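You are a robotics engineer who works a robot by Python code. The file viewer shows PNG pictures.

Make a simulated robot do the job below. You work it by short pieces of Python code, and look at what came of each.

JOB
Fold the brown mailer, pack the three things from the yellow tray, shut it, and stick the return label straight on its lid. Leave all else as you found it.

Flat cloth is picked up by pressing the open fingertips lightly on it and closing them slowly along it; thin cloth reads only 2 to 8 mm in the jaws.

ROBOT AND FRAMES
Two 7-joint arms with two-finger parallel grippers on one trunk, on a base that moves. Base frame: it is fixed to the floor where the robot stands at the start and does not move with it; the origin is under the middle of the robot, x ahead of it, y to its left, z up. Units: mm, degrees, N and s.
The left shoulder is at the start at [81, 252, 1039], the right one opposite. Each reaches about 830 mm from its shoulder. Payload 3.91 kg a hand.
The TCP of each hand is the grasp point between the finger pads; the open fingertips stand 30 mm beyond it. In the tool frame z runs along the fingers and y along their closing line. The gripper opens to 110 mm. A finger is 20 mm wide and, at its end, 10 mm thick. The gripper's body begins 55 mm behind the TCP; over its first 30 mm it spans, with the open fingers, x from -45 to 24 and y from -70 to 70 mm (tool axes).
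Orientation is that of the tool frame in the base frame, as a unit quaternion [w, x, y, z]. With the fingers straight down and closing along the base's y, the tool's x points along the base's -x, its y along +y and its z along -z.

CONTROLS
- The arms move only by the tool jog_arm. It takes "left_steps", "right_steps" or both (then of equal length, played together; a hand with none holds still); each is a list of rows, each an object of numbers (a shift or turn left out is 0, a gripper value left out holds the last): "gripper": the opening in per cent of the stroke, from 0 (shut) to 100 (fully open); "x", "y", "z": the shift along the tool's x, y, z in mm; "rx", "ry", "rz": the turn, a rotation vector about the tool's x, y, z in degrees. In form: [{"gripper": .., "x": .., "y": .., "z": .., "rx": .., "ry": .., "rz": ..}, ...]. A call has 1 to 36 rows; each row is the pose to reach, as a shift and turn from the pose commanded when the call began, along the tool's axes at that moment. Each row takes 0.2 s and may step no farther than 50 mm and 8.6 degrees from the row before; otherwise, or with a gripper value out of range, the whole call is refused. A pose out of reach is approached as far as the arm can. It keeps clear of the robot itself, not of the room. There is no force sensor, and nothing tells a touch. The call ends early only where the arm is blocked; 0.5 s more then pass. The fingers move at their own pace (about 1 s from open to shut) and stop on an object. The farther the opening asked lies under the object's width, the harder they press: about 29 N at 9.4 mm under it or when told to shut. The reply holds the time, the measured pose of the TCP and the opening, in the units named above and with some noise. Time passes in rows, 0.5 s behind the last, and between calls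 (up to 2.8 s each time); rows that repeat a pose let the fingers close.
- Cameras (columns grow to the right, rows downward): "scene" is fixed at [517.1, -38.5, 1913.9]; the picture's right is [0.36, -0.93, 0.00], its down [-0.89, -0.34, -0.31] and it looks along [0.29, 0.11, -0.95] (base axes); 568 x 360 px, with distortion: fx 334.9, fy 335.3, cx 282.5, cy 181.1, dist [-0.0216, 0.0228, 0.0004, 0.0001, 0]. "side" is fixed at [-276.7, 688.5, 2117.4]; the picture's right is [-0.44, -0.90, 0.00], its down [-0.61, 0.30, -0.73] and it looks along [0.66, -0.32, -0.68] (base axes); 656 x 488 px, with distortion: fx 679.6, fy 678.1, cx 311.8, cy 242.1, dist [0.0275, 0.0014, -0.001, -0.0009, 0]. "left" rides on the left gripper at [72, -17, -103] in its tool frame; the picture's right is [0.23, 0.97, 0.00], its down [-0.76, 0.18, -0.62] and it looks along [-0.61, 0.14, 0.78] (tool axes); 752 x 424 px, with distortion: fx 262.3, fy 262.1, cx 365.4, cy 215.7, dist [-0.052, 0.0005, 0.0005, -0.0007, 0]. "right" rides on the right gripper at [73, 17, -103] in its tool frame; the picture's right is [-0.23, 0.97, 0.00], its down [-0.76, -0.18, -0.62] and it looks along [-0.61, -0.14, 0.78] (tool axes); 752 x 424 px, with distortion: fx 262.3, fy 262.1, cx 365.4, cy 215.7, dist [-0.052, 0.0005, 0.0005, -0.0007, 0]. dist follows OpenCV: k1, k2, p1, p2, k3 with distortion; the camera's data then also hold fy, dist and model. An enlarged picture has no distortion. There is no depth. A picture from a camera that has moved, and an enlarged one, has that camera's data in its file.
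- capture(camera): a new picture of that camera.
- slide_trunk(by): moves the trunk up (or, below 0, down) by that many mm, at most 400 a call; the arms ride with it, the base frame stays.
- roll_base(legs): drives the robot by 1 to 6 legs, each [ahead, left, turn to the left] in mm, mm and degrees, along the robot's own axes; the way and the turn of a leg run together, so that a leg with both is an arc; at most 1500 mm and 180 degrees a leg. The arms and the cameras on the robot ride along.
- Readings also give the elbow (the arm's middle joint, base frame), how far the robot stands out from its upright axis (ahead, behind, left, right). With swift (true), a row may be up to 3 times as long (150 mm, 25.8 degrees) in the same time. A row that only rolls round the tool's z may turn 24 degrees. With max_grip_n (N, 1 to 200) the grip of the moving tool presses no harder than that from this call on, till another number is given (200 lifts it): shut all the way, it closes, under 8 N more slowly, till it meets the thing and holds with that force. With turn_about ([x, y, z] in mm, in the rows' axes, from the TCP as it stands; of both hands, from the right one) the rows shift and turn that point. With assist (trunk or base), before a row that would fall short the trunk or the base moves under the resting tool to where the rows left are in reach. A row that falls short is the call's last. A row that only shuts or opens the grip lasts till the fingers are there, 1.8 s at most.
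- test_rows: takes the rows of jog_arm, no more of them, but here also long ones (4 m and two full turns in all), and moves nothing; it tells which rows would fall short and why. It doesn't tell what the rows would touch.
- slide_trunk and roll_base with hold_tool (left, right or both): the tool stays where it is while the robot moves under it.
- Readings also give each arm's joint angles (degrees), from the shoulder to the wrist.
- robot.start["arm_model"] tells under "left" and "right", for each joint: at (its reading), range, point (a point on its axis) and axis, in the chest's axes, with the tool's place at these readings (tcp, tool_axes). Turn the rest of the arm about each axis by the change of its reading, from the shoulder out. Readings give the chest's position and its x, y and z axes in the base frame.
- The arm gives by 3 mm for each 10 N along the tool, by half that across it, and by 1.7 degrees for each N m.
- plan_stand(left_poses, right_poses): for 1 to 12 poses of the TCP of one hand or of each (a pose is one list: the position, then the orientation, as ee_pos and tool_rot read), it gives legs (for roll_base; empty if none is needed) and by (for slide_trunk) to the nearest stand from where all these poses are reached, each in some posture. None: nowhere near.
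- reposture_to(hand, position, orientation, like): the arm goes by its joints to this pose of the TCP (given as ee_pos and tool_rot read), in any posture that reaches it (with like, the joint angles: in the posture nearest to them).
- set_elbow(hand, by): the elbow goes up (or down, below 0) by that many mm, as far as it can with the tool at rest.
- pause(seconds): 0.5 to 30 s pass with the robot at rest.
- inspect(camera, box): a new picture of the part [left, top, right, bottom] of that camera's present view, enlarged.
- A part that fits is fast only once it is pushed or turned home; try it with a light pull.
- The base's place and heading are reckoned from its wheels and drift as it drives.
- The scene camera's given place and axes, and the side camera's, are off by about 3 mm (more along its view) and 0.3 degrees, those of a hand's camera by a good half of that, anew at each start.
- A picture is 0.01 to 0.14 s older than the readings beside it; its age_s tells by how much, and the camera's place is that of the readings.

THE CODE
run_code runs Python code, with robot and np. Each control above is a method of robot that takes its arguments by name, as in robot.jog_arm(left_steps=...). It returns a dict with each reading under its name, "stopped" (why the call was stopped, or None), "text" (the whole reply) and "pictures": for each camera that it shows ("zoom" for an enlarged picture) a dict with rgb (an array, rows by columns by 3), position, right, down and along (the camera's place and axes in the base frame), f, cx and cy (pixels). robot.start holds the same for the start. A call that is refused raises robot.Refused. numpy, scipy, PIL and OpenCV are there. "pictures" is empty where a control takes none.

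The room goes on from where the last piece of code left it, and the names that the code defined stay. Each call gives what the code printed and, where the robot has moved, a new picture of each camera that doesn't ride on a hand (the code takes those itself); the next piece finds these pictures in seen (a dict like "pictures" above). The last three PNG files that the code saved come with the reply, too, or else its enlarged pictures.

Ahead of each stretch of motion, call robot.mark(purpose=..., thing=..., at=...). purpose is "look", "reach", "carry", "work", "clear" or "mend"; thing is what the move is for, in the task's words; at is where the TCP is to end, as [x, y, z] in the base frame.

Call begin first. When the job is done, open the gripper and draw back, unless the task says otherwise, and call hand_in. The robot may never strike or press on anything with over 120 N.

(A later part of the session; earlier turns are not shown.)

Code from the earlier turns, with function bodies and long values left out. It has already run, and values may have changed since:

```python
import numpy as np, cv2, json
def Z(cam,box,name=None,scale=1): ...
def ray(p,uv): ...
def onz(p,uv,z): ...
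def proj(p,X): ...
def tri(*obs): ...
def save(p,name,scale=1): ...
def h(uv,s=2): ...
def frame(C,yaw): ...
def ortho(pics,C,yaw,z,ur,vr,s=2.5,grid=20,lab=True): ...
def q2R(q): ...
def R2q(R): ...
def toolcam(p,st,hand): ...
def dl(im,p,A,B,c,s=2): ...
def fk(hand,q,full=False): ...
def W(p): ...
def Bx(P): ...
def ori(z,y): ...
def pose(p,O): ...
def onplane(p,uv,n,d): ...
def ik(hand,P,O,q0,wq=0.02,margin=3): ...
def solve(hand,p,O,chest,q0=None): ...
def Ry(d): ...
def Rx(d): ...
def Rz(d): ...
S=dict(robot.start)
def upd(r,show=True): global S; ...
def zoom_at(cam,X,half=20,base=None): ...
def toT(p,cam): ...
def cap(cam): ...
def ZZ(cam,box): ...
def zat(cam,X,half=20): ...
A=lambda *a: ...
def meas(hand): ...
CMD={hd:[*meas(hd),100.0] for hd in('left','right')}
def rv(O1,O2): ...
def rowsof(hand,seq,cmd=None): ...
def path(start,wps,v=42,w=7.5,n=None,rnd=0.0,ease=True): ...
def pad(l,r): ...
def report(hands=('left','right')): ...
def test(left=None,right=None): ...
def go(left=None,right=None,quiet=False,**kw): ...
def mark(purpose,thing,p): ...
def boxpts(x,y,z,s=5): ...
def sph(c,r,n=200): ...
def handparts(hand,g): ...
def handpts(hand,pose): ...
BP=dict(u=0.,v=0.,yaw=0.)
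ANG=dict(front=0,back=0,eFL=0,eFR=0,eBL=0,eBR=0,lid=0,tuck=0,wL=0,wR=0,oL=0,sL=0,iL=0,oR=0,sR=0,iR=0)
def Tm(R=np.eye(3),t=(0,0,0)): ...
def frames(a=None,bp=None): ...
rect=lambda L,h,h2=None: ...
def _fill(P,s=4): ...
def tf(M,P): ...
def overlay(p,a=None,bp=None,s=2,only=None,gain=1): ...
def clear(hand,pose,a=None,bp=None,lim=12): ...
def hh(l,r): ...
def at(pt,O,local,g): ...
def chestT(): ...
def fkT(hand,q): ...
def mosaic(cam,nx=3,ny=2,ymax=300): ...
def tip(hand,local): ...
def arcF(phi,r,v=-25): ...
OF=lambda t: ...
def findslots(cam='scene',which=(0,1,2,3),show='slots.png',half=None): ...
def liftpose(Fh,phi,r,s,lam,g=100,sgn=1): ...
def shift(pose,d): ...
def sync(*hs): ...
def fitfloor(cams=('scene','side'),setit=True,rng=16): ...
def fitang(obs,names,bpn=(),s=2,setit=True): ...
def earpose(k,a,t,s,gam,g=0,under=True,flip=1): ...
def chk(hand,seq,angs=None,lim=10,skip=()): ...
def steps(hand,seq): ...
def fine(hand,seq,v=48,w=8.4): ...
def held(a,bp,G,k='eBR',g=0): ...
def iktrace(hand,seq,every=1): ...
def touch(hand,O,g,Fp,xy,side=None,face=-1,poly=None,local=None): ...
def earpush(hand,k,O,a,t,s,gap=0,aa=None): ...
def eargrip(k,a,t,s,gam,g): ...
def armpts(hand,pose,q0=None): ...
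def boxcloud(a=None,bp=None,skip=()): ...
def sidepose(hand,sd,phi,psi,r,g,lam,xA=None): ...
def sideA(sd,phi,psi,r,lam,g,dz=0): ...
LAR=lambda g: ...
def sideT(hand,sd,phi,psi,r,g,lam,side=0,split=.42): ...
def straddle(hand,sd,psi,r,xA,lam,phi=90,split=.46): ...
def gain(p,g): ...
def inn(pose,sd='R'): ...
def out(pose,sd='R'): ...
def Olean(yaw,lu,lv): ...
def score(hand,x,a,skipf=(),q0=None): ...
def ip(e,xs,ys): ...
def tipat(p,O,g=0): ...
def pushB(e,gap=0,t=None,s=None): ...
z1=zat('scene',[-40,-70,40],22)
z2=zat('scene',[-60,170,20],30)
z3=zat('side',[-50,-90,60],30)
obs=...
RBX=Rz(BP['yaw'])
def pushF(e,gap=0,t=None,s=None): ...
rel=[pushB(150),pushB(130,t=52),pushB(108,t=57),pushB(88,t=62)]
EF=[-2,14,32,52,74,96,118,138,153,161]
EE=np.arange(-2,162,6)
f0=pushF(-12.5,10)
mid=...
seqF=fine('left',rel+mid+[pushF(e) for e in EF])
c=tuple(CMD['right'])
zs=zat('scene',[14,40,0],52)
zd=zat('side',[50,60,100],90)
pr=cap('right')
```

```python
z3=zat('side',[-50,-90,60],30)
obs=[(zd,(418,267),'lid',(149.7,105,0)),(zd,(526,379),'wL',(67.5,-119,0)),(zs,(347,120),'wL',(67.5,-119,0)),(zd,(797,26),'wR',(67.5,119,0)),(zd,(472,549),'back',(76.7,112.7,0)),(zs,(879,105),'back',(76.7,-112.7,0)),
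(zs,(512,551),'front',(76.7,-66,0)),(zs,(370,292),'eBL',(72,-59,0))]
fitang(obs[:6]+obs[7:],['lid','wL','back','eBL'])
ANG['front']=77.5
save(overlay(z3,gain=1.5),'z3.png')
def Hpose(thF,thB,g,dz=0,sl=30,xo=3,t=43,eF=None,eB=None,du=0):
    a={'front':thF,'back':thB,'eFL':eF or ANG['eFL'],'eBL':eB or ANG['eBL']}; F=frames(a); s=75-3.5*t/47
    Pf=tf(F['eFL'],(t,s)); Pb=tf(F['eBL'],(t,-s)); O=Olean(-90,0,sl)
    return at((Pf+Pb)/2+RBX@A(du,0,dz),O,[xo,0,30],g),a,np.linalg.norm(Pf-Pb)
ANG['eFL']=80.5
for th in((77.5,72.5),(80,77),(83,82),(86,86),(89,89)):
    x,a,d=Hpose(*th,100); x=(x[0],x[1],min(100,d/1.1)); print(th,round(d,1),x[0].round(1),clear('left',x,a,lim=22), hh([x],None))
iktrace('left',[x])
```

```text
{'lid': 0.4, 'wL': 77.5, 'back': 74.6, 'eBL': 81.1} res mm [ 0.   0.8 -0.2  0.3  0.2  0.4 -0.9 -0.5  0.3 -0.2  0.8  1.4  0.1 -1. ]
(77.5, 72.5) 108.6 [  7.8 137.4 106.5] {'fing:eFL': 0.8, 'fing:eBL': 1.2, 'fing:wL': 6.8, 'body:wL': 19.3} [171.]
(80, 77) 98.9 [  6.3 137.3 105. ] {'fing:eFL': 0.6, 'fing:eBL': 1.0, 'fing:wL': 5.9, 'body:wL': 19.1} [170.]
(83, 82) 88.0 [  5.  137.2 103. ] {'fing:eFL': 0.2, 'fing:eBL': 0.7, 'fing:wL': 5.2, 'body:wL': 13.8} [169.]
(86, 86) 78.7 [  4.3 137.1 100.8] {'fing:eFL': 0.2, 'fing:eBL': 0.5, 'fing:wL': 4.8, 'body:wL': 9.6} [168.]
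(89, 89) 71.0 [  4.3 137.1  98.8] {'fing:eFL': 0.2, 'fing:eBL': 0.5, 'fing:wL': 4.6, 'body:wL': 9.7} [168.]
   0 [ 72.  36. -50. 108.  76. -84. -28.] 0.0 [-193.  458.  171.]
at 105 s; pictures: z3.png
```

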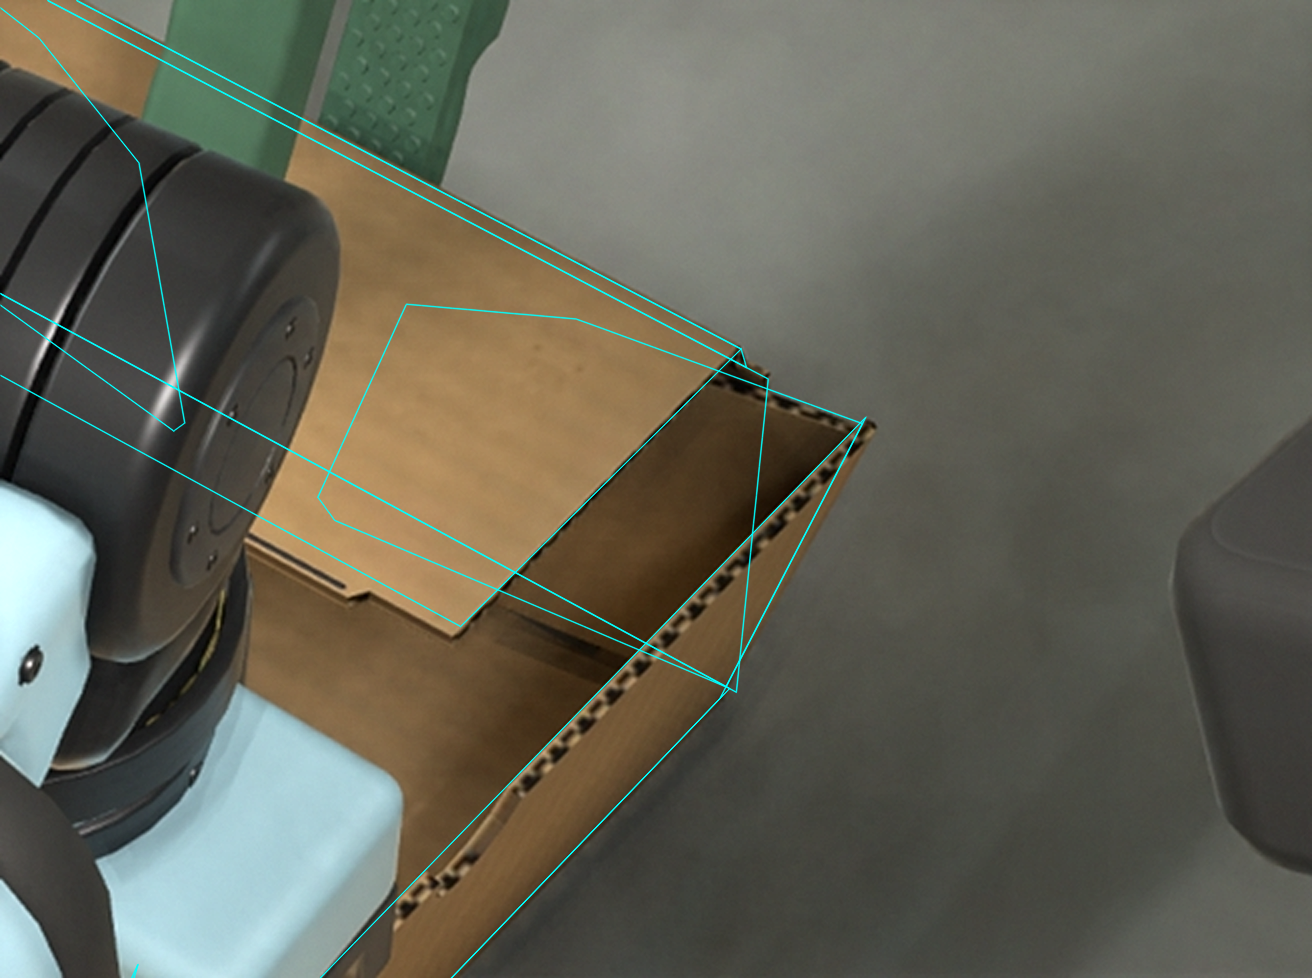

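```python
ANG['front']=76
SL=33
x0,a,d=Hpose(76,74.6,100,dz=7,sl=SL); print(d)
relF=[pushF(148),pushF(126,t=50,s=36),pushF(102,t=52,s=46),pushF(84,t=52,s=60)]
xa,_,_=Hpose(76,74.6,8,dz=14,sl=24); xa=shift(xa,RBX@A(-22,20,0))
xb,_,_=Hpose(76,74.6,70,dz=16,sl=SL); xb=shift(xb,RBX@A(-4,14,0))
up=path(relF[-1],[xa],n=2,ease=False)+path(xa,[xb],n=3,ease=False)+path(xb,[x0],n=2,ease=False)
sq=fine('left',relF+up); print(steps('left',sq),len(sq))
chk('left',up,lim=14)
mark('reach','both left ears of the mailer',x0[0])
go(sq,None)
pl=cap('left'); pr=cap('right'); zs=zat('scene',[14,100,60],36)
save(overlay(pl,gain=1.2),'l.png'); save(overlay(pr,gain=1.2),'r.png'); save(overlay(zs,gain=1.4),'zs.png')
```

```text
107.7288441577364
('max step', np.float64(22.6), np.float64(6.5)) 11
   0 {'fing:eFL': 6.1}
   5 {'fing:eFL': 12.7, 'fing:eBL': 12.4, 'fing:wL': 12.5}
   6 {'fing:eFL': 6.1, 'fing:eBL': 5.8, 'fing:wL': 3.2}
TXT: ["left joints allow a turn about the tool's z of: [140.0, -210.0]"]
left at [  4.2 139.6 110.5] err [-0.9  1.  -2.3] rot [ 0.1 -0.   0.1] open 109.9 q [ 72.  38. -50. 109.  79. -81. -29.] elb [-192.  468.  179.]
at 108 s; pictures: scene, side, l.png, r.png, zs.png
```

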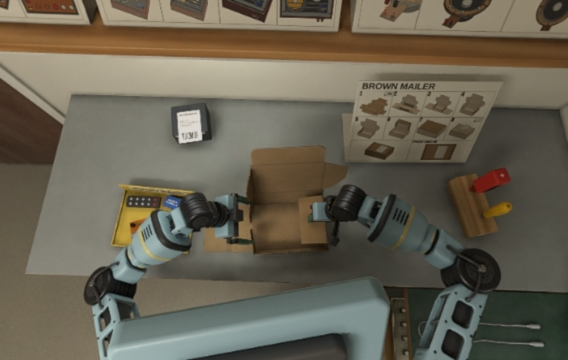

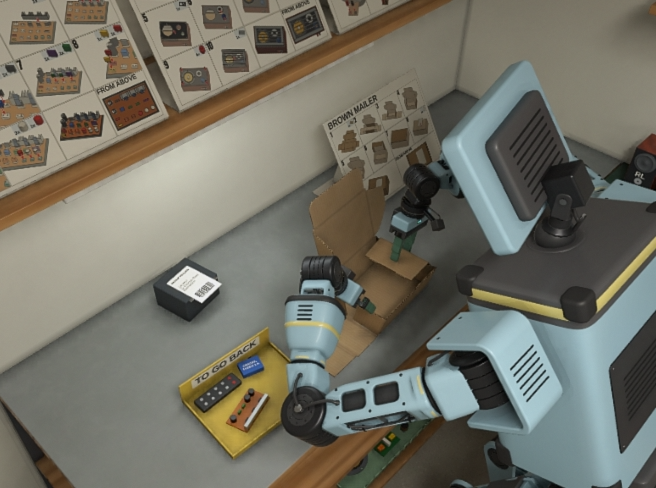

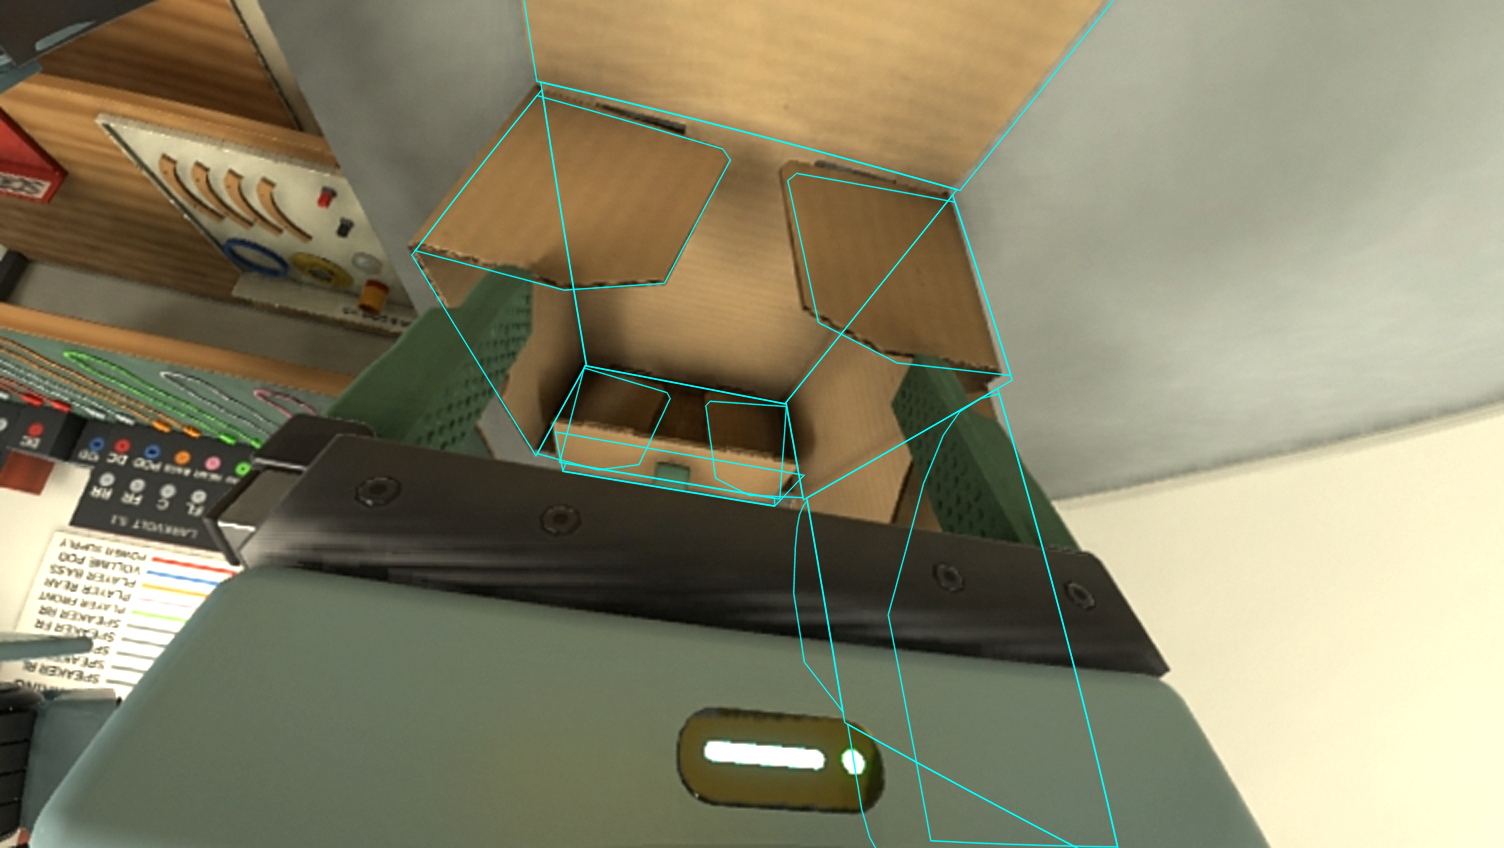

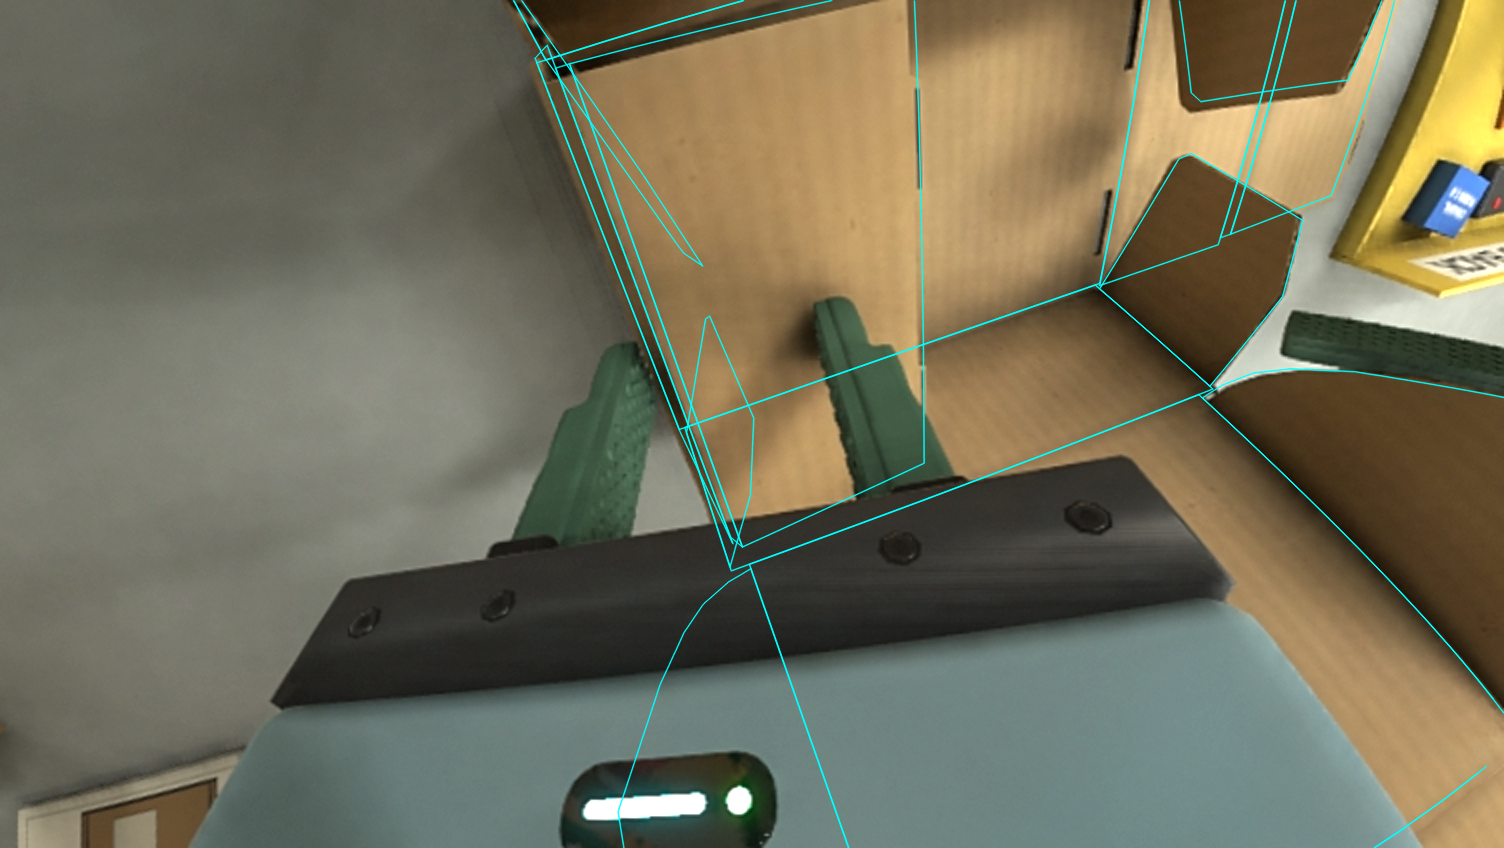

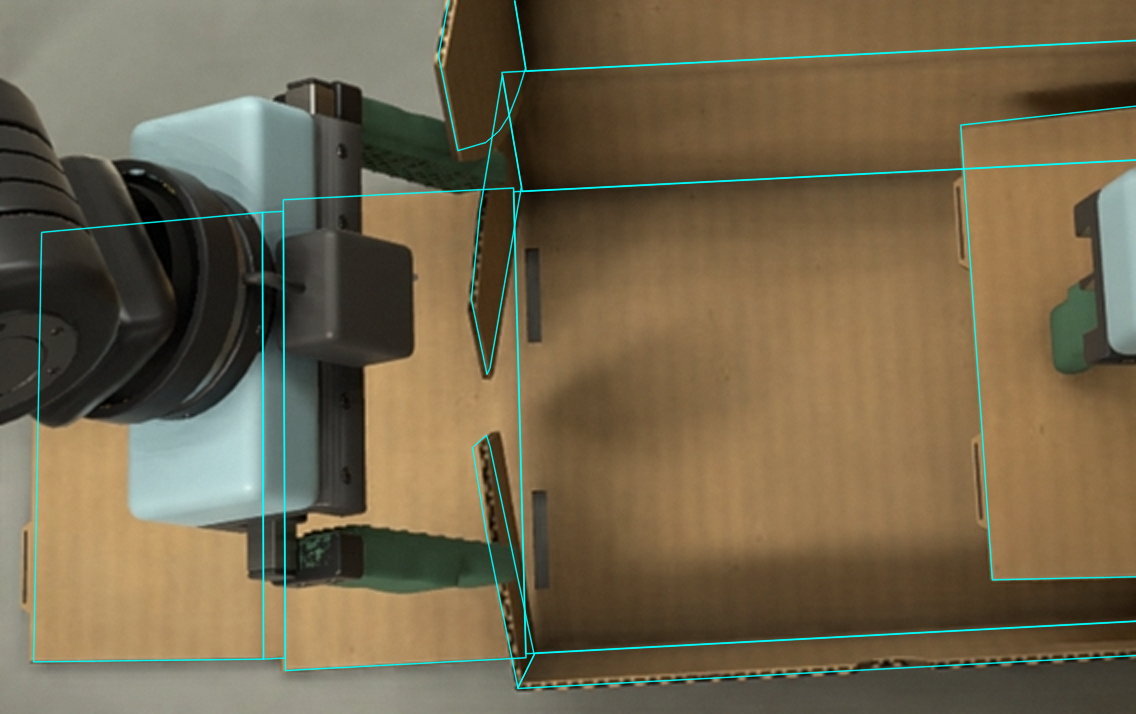

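```python
ANG['eFL']=82.5; sync('left')
L=[Hpose(76,74.6,100,dz=dz,sl=SL)[0] for dz in(0,-3.5,-3.5,-3.5)]
TH=[(79,78),(82,81.5),(85,85),(88,88),(90,90),(90,90)]
gs=[100]+[(Hpose(*th,100,sl=SL)[2]-ex_)/1.1 for th,ex_ in zip(TH[:-1],(1,2,3,4,6))]
L+=[Hpose(*th,g,dz=-3.5,sl=SL)[0] for th,g in zip(TH,gs)]
print(np.round(gs,1))
FR0=frames({'oR':0})['oR']; FR0i=np.linalg.inv(FR0); ex=FR0[:3,0]
m=meas('right'); print('outer pad',tf(FR0i,out((m[0],m[1],S['right_opening']/1.1))).round(1),'inner',tf(FR0i,inn((m[0],m[1],S['right_opening']/1.1))).round(1))
c=tuple(CMD['right'])
R_=[c,shift(c,A(0,0,3)),shift(c,ex*2+A(0,0,9)),shift(c,ex*5+A(0,0,11))]
mark('work','end walls of the mailer',L[-1][0])
go(L,R_)
pl=cap('left'); zs=zat('scene',[14,10,60],44); z3=zat('side',[-50,-90,60],30)
a={'front':89,'back':89}
save(overlay(pl,a,gain=1.2),'l.png'); save(overlay(z3,a,gain=1.5),'z3.png'); save(overlay(zs,a,gain=1.4),'zs.png')
```

```text
[100.   88.8  79.8  71.   63.   56.6]
outer pad [-4.6  0.1 67.6] inner [-52.    0.4  79.5]
TXT: ["left joints allow a turn about the tool's z of: [140.0, -220.0]", "right joints allow a turn about the tool's z of: [110.0, -230.0]"]
left at [  6.3 138.1  96.2] err [1.9 0.3 2.4] rot [ 0.  -0.4  0.1] open 62.6 q [ 71.  38. -50. 108.  78. -79. -30.] elb [-198.  466.  176.]
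right at [ 22.5 -95.6 101. ] err [ 0.3  1.4 -4.5] rot [1.3 0.  0.1] open 47.8 q [107.  36. -91. 101.  90. -75.  59.] elb [-139. -396.  311.]
at 111 s; pictures: scene, side, l.png, z3.png, zs.png
```

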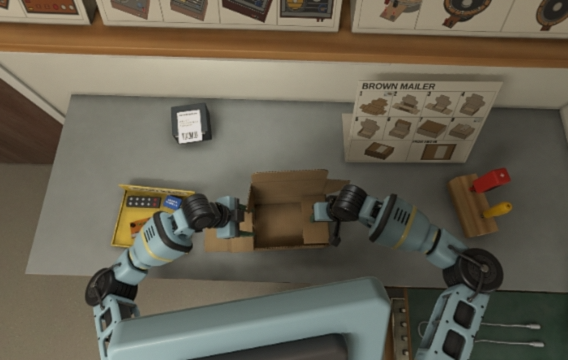

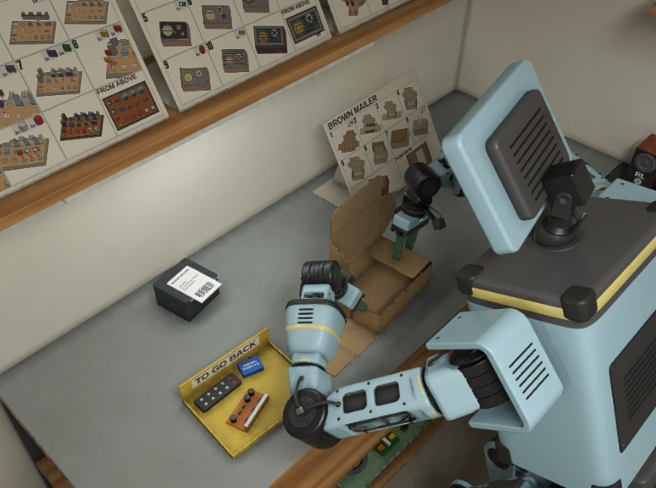

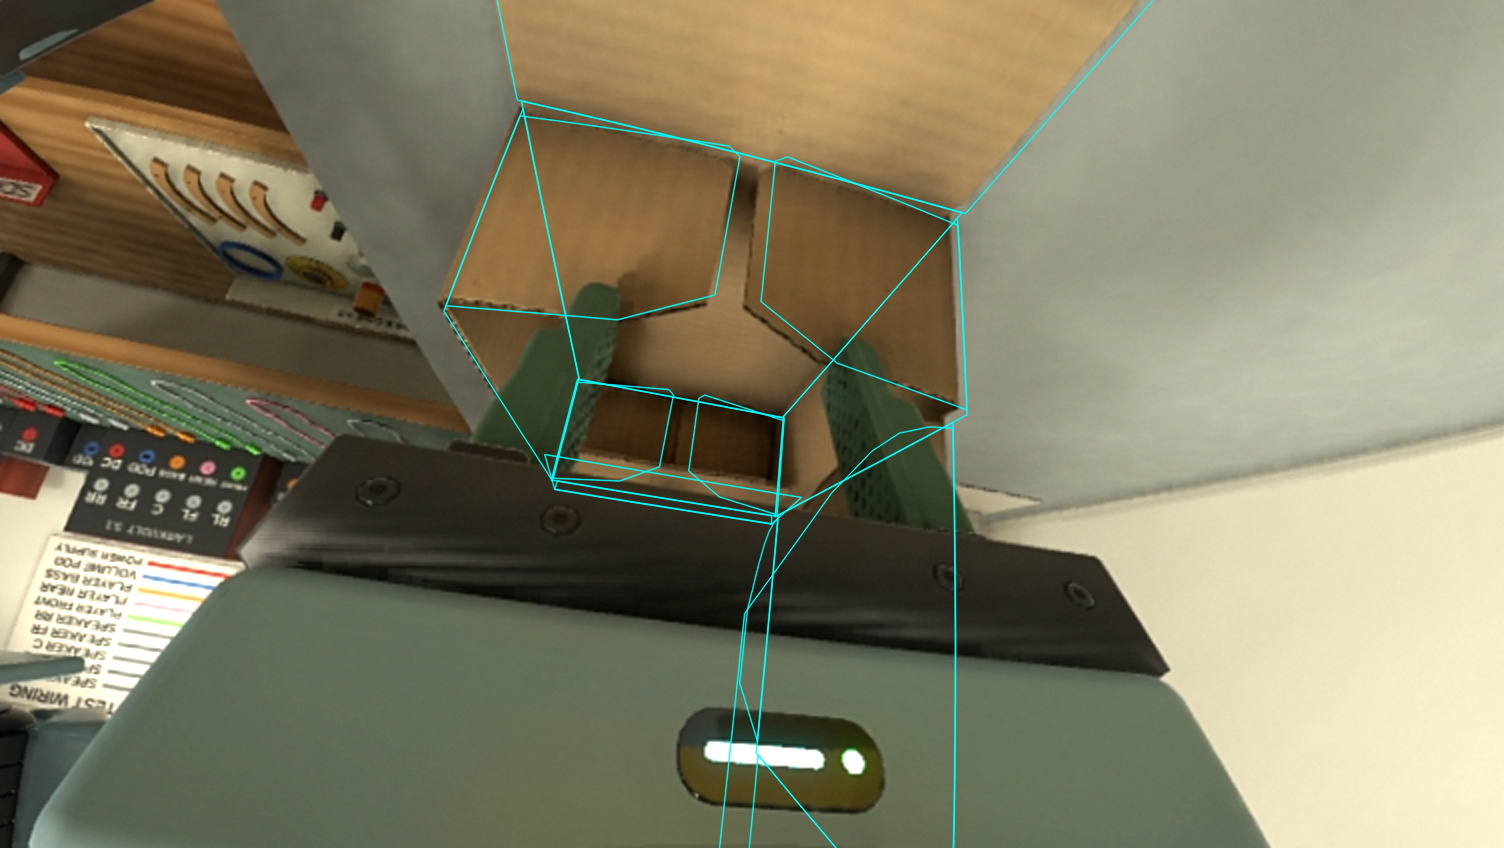

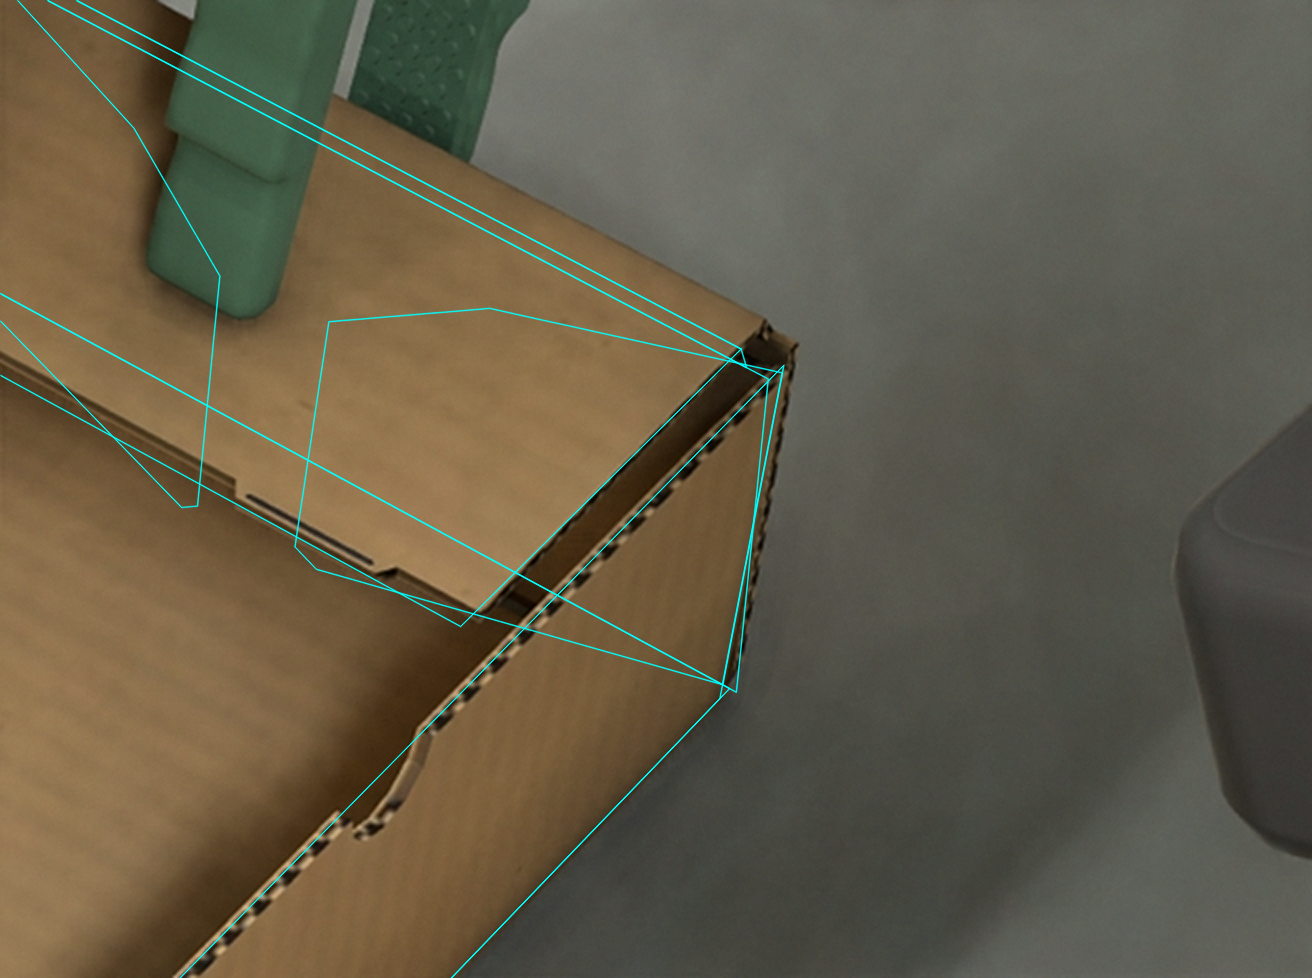

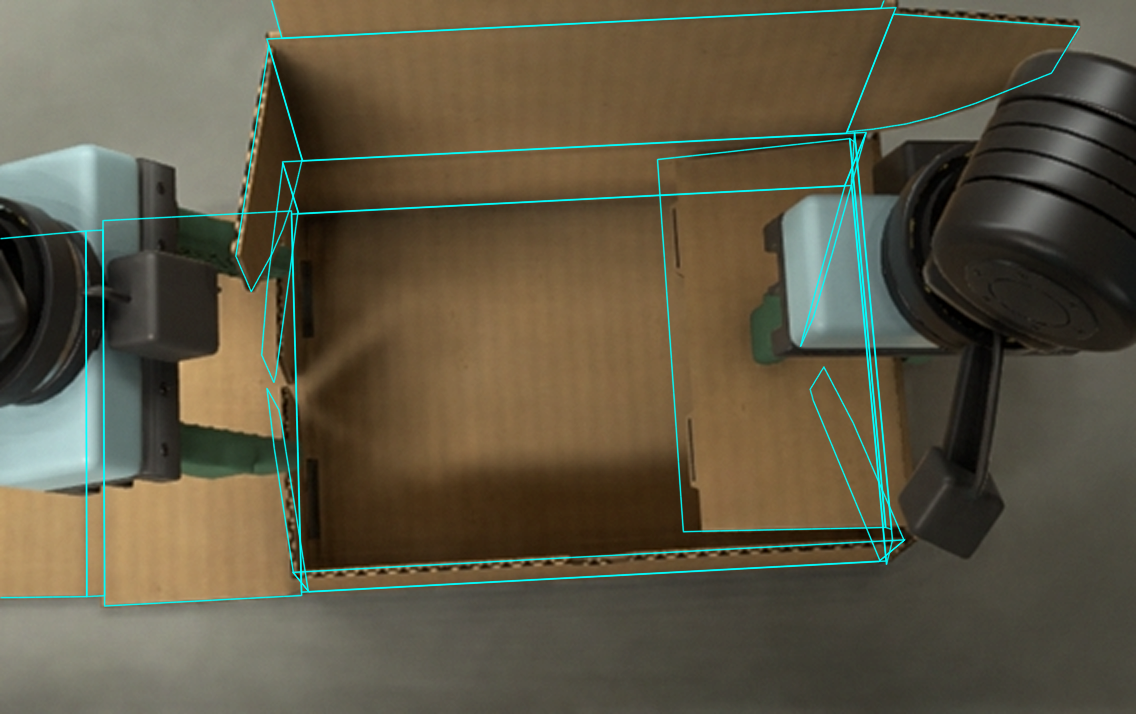

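```python
sync('right')
obs=[(z3,(480,618),'iR',(74,-71,-1.25)),(z3,(765,319),'iR',(0,-74,-1.25)),(z3,(797,345),'oR',(77.5,-78,-1.25)),(z3,(783,372),'front',(76.7,112.7,0)),
(zs,(701,527),'iR',(74,-71,-1.25)),(zs,(914,541),'oR',(77.5,-78,-1.25)),(zs,(294,577),'front',(76.7,-112.7,0)),(zs,(878,134),'oR',(77.5,78,-1.25)),(zs,(104,605),'oL',(77.5,78,0)),(zs,(284,163),'back',(76.7,112.7,0))]
ANG.update(front=89,back=89,eFL=87,eBL=87,eFR=90,eBR=90)
fitang(obs,['front','back','oR','sR','iR'],('u','v','yaw'))
RBX=Rz(BP['yaw']); FR0=frames({'oR':0})['oR']; FR0i=np.linalg.inv(FR0); ex=FR0[:3,0]
m=tuple(CMD['right']); print('outer pad',tf(FR0i,out(m)).round(1),'inner',tf(FR0i,inn(m)).round(1),'in inner frame',tf(np.linalg.inv(frames()['iR']),inn(m)).round(1))
za=ZZ('left',[250,165,430,267]); save(overlay(za,gain=2),'za.png')
zb=ZZ('right',[200,0,480,158]); save(gain(zb,1.5),'zb.png',2)
```

```text
{'front': 88.0, 'back': 89.7, 'oR': 90.2, 'sR': 30.7, 'iR': 66.7, 'u': 15.7, 'v': 5.5, 'yaw': 4.8} res mm [ 0.4 -0.3 -0.1  0.3  0.1  0.5  1.3 -0.5  0.   1.6  0.4 -0.9 -0.6 -0.9 -0.4 -1.1  0.  -0.3 -0.5  0. ]
outer pad [ 2.4 -1.3 67.8] inner [-44.1  -1.   78.2] in inner frame [40.6 -1.  -0. ]
at 111 s; pictures: za.png, zb.png
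```

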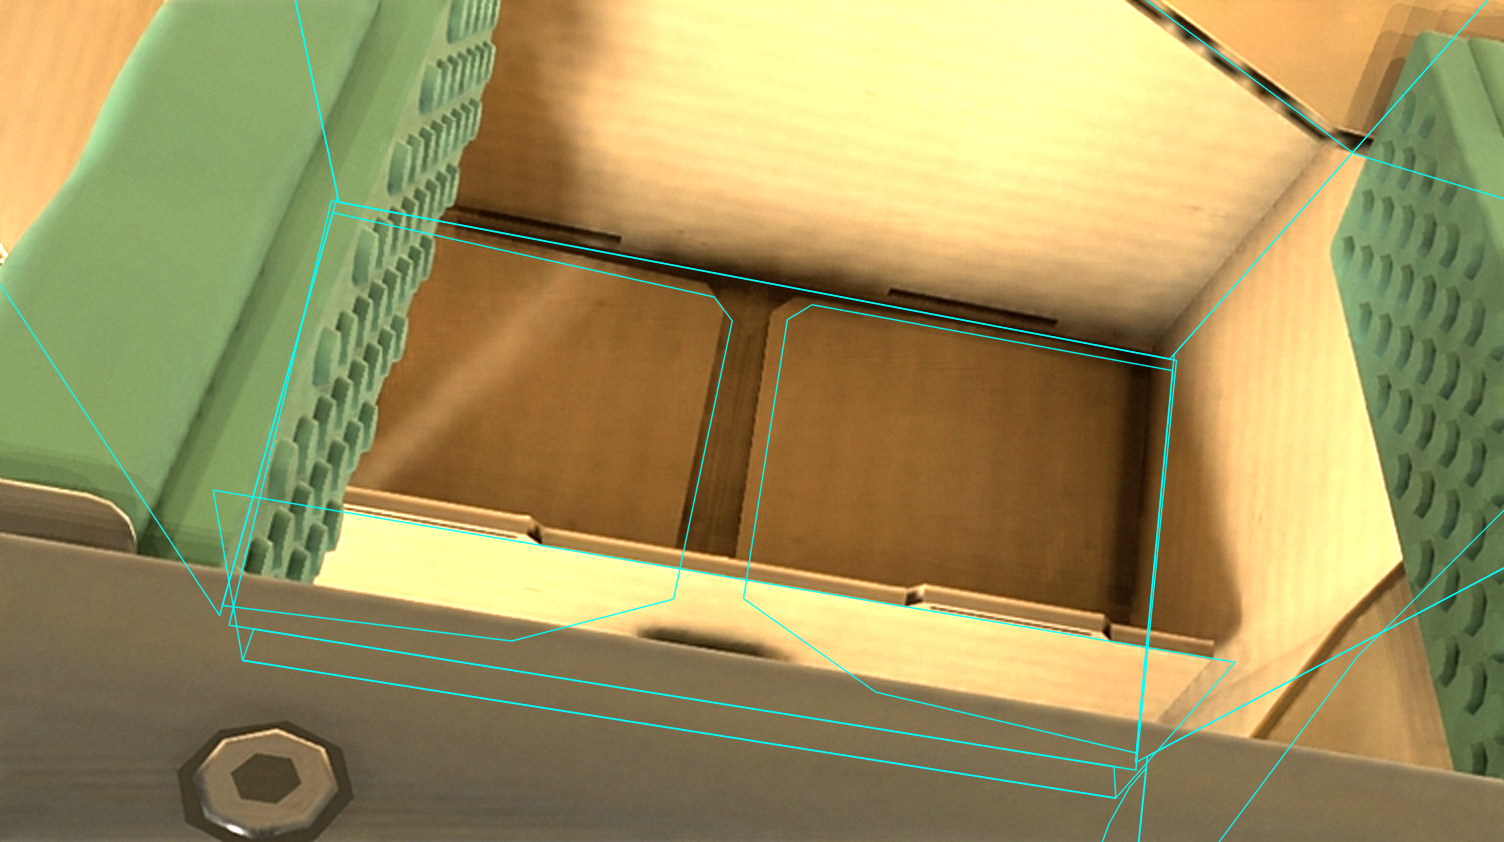

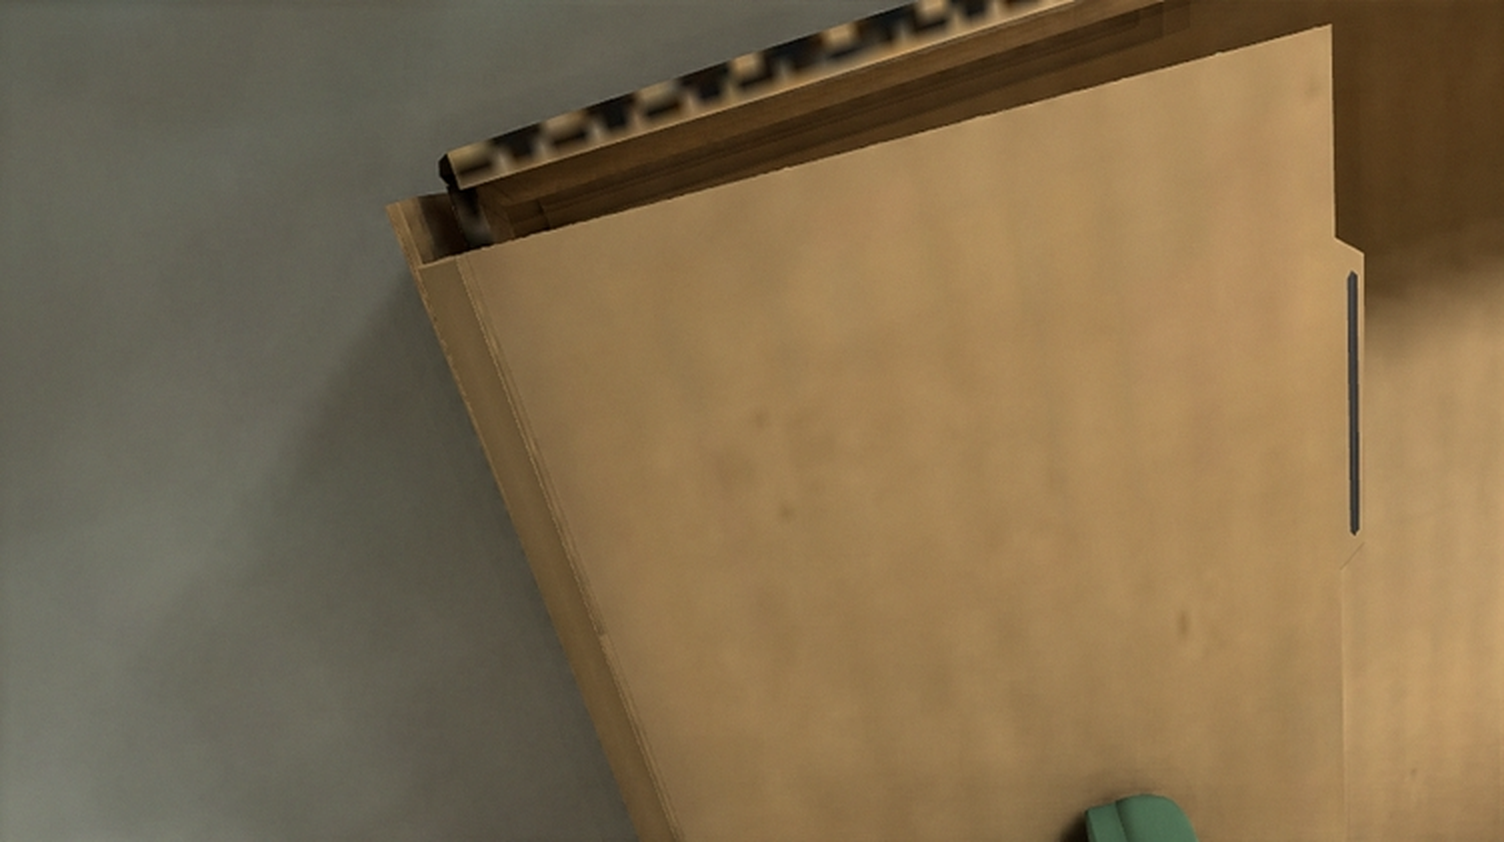

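```python
PS=[(106,13,.34),(116,11.5,.36),(126,9.5,.38),(136,7,.40),(146,4.5,.42),(155,2.5,.44),(162,1,.45)]
RR=[straddle('right','R',ps,41,3.5,lam,90,sp) for ps,lam,sp in PS]
for (x,a),q in zip(RR,PS): print(q[0],x[0].round(1),round(x[2]*1.1,1),'in',tf(FR0i,inn(x)).round(1),'out',tf(FR0i,out(x)).round(1),{k:v for k,v in clear('right',x,a,lim=14).items() if not k.startswith('fing') or k[5:] not in('oR','iR','sR','eFR','eBR')})
gs=[CMD['right'][2]]+[x[2] for x,a in RR]
seq=[(x[0],x[1],g) for (x,a),g in zip(RR,gs)]+[RR[-1][0]]
print(CMD['right'][0].round(1),steps('right',seq))
```

```text
106 [ 24.2 -96.3  95.6] 48.6 in [-43.9   0.   73.1] out [ 3.5  0.  62.1] {}
116 [ 24.3 -96.4  89.4] 46.5 in [-42.1   0.   65.9] out [ 3.5  0.  56.6] {}
126 [ 24.3 -96.9  83.9] 43.2 in [-39.1   0.   59.1] out [ 3.5  0.  52. ] {}
136 [ 24.3 -97.6  79.1] 38.9 in [-35.1   0.   53. ] out [ 3.5  0.  48.2] {}
146 [ 24.4 -98.8  74.9] 33.7 in [-30.1   0.   47.6] out [ 3.5  0.  44.9] {}
155 [  24.6 -100.3   71.6] 28.5 in [-25.    0.   43.5] out [ 3.5  0.  42.2] {}
162 [  24.7 -101.7   69.5] 24.1 in [-20.5   0.   41. ] out [ 3.5  0.  40.5] {}
[ 22.5 -95.6 101. ] ('max step', np.float64(6.2), np.float64(2.5))
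at 111 s; pictures: none, as the robot has not moved
```

```python
seq=[(x[0],x[1],(g+x[2])/2) for (x,a),g in zip(RR,gs)]+[RR[-1][0]]
mark('work','right inner wall of the mailer',seq[-1][0])
go(None,seq); report(['left'])
ANG.update(RR[-1][1])
za=ZZ('left',[250,165,430,267]); z3=zat('side',[-10,-90,50],36); pr=cap('right')
save(overlay(za,gain=1.6),'za.png'); save(overlay(z3,gain=1.5),'z3.png'); save(gain(pr,1.3),'r.png',2)
```

```text
TXT: ["right joints allow a turn about the tool's z of: [110.0, -230.0]"]
right at [  24.5 -102.4   69.7] err [-0.2 -0.7  0.2] rot [-0.2  0.1 -0.1] open 24.5 q [107.  31. -96.  97.  84. -80.  62.] elb [-122. -372.  308.]
left at [  5.4 138.8  96. ] err [1.  0.9 2.2] rot [ 0.1 -0.3  0. ] open 62.6 q [ 71.  38. -50. 108.  78. -79. -30.] elb [-198.  466.  176.]
at 113 s; pictures: scene, side, za.png, z3.png, r.png
```

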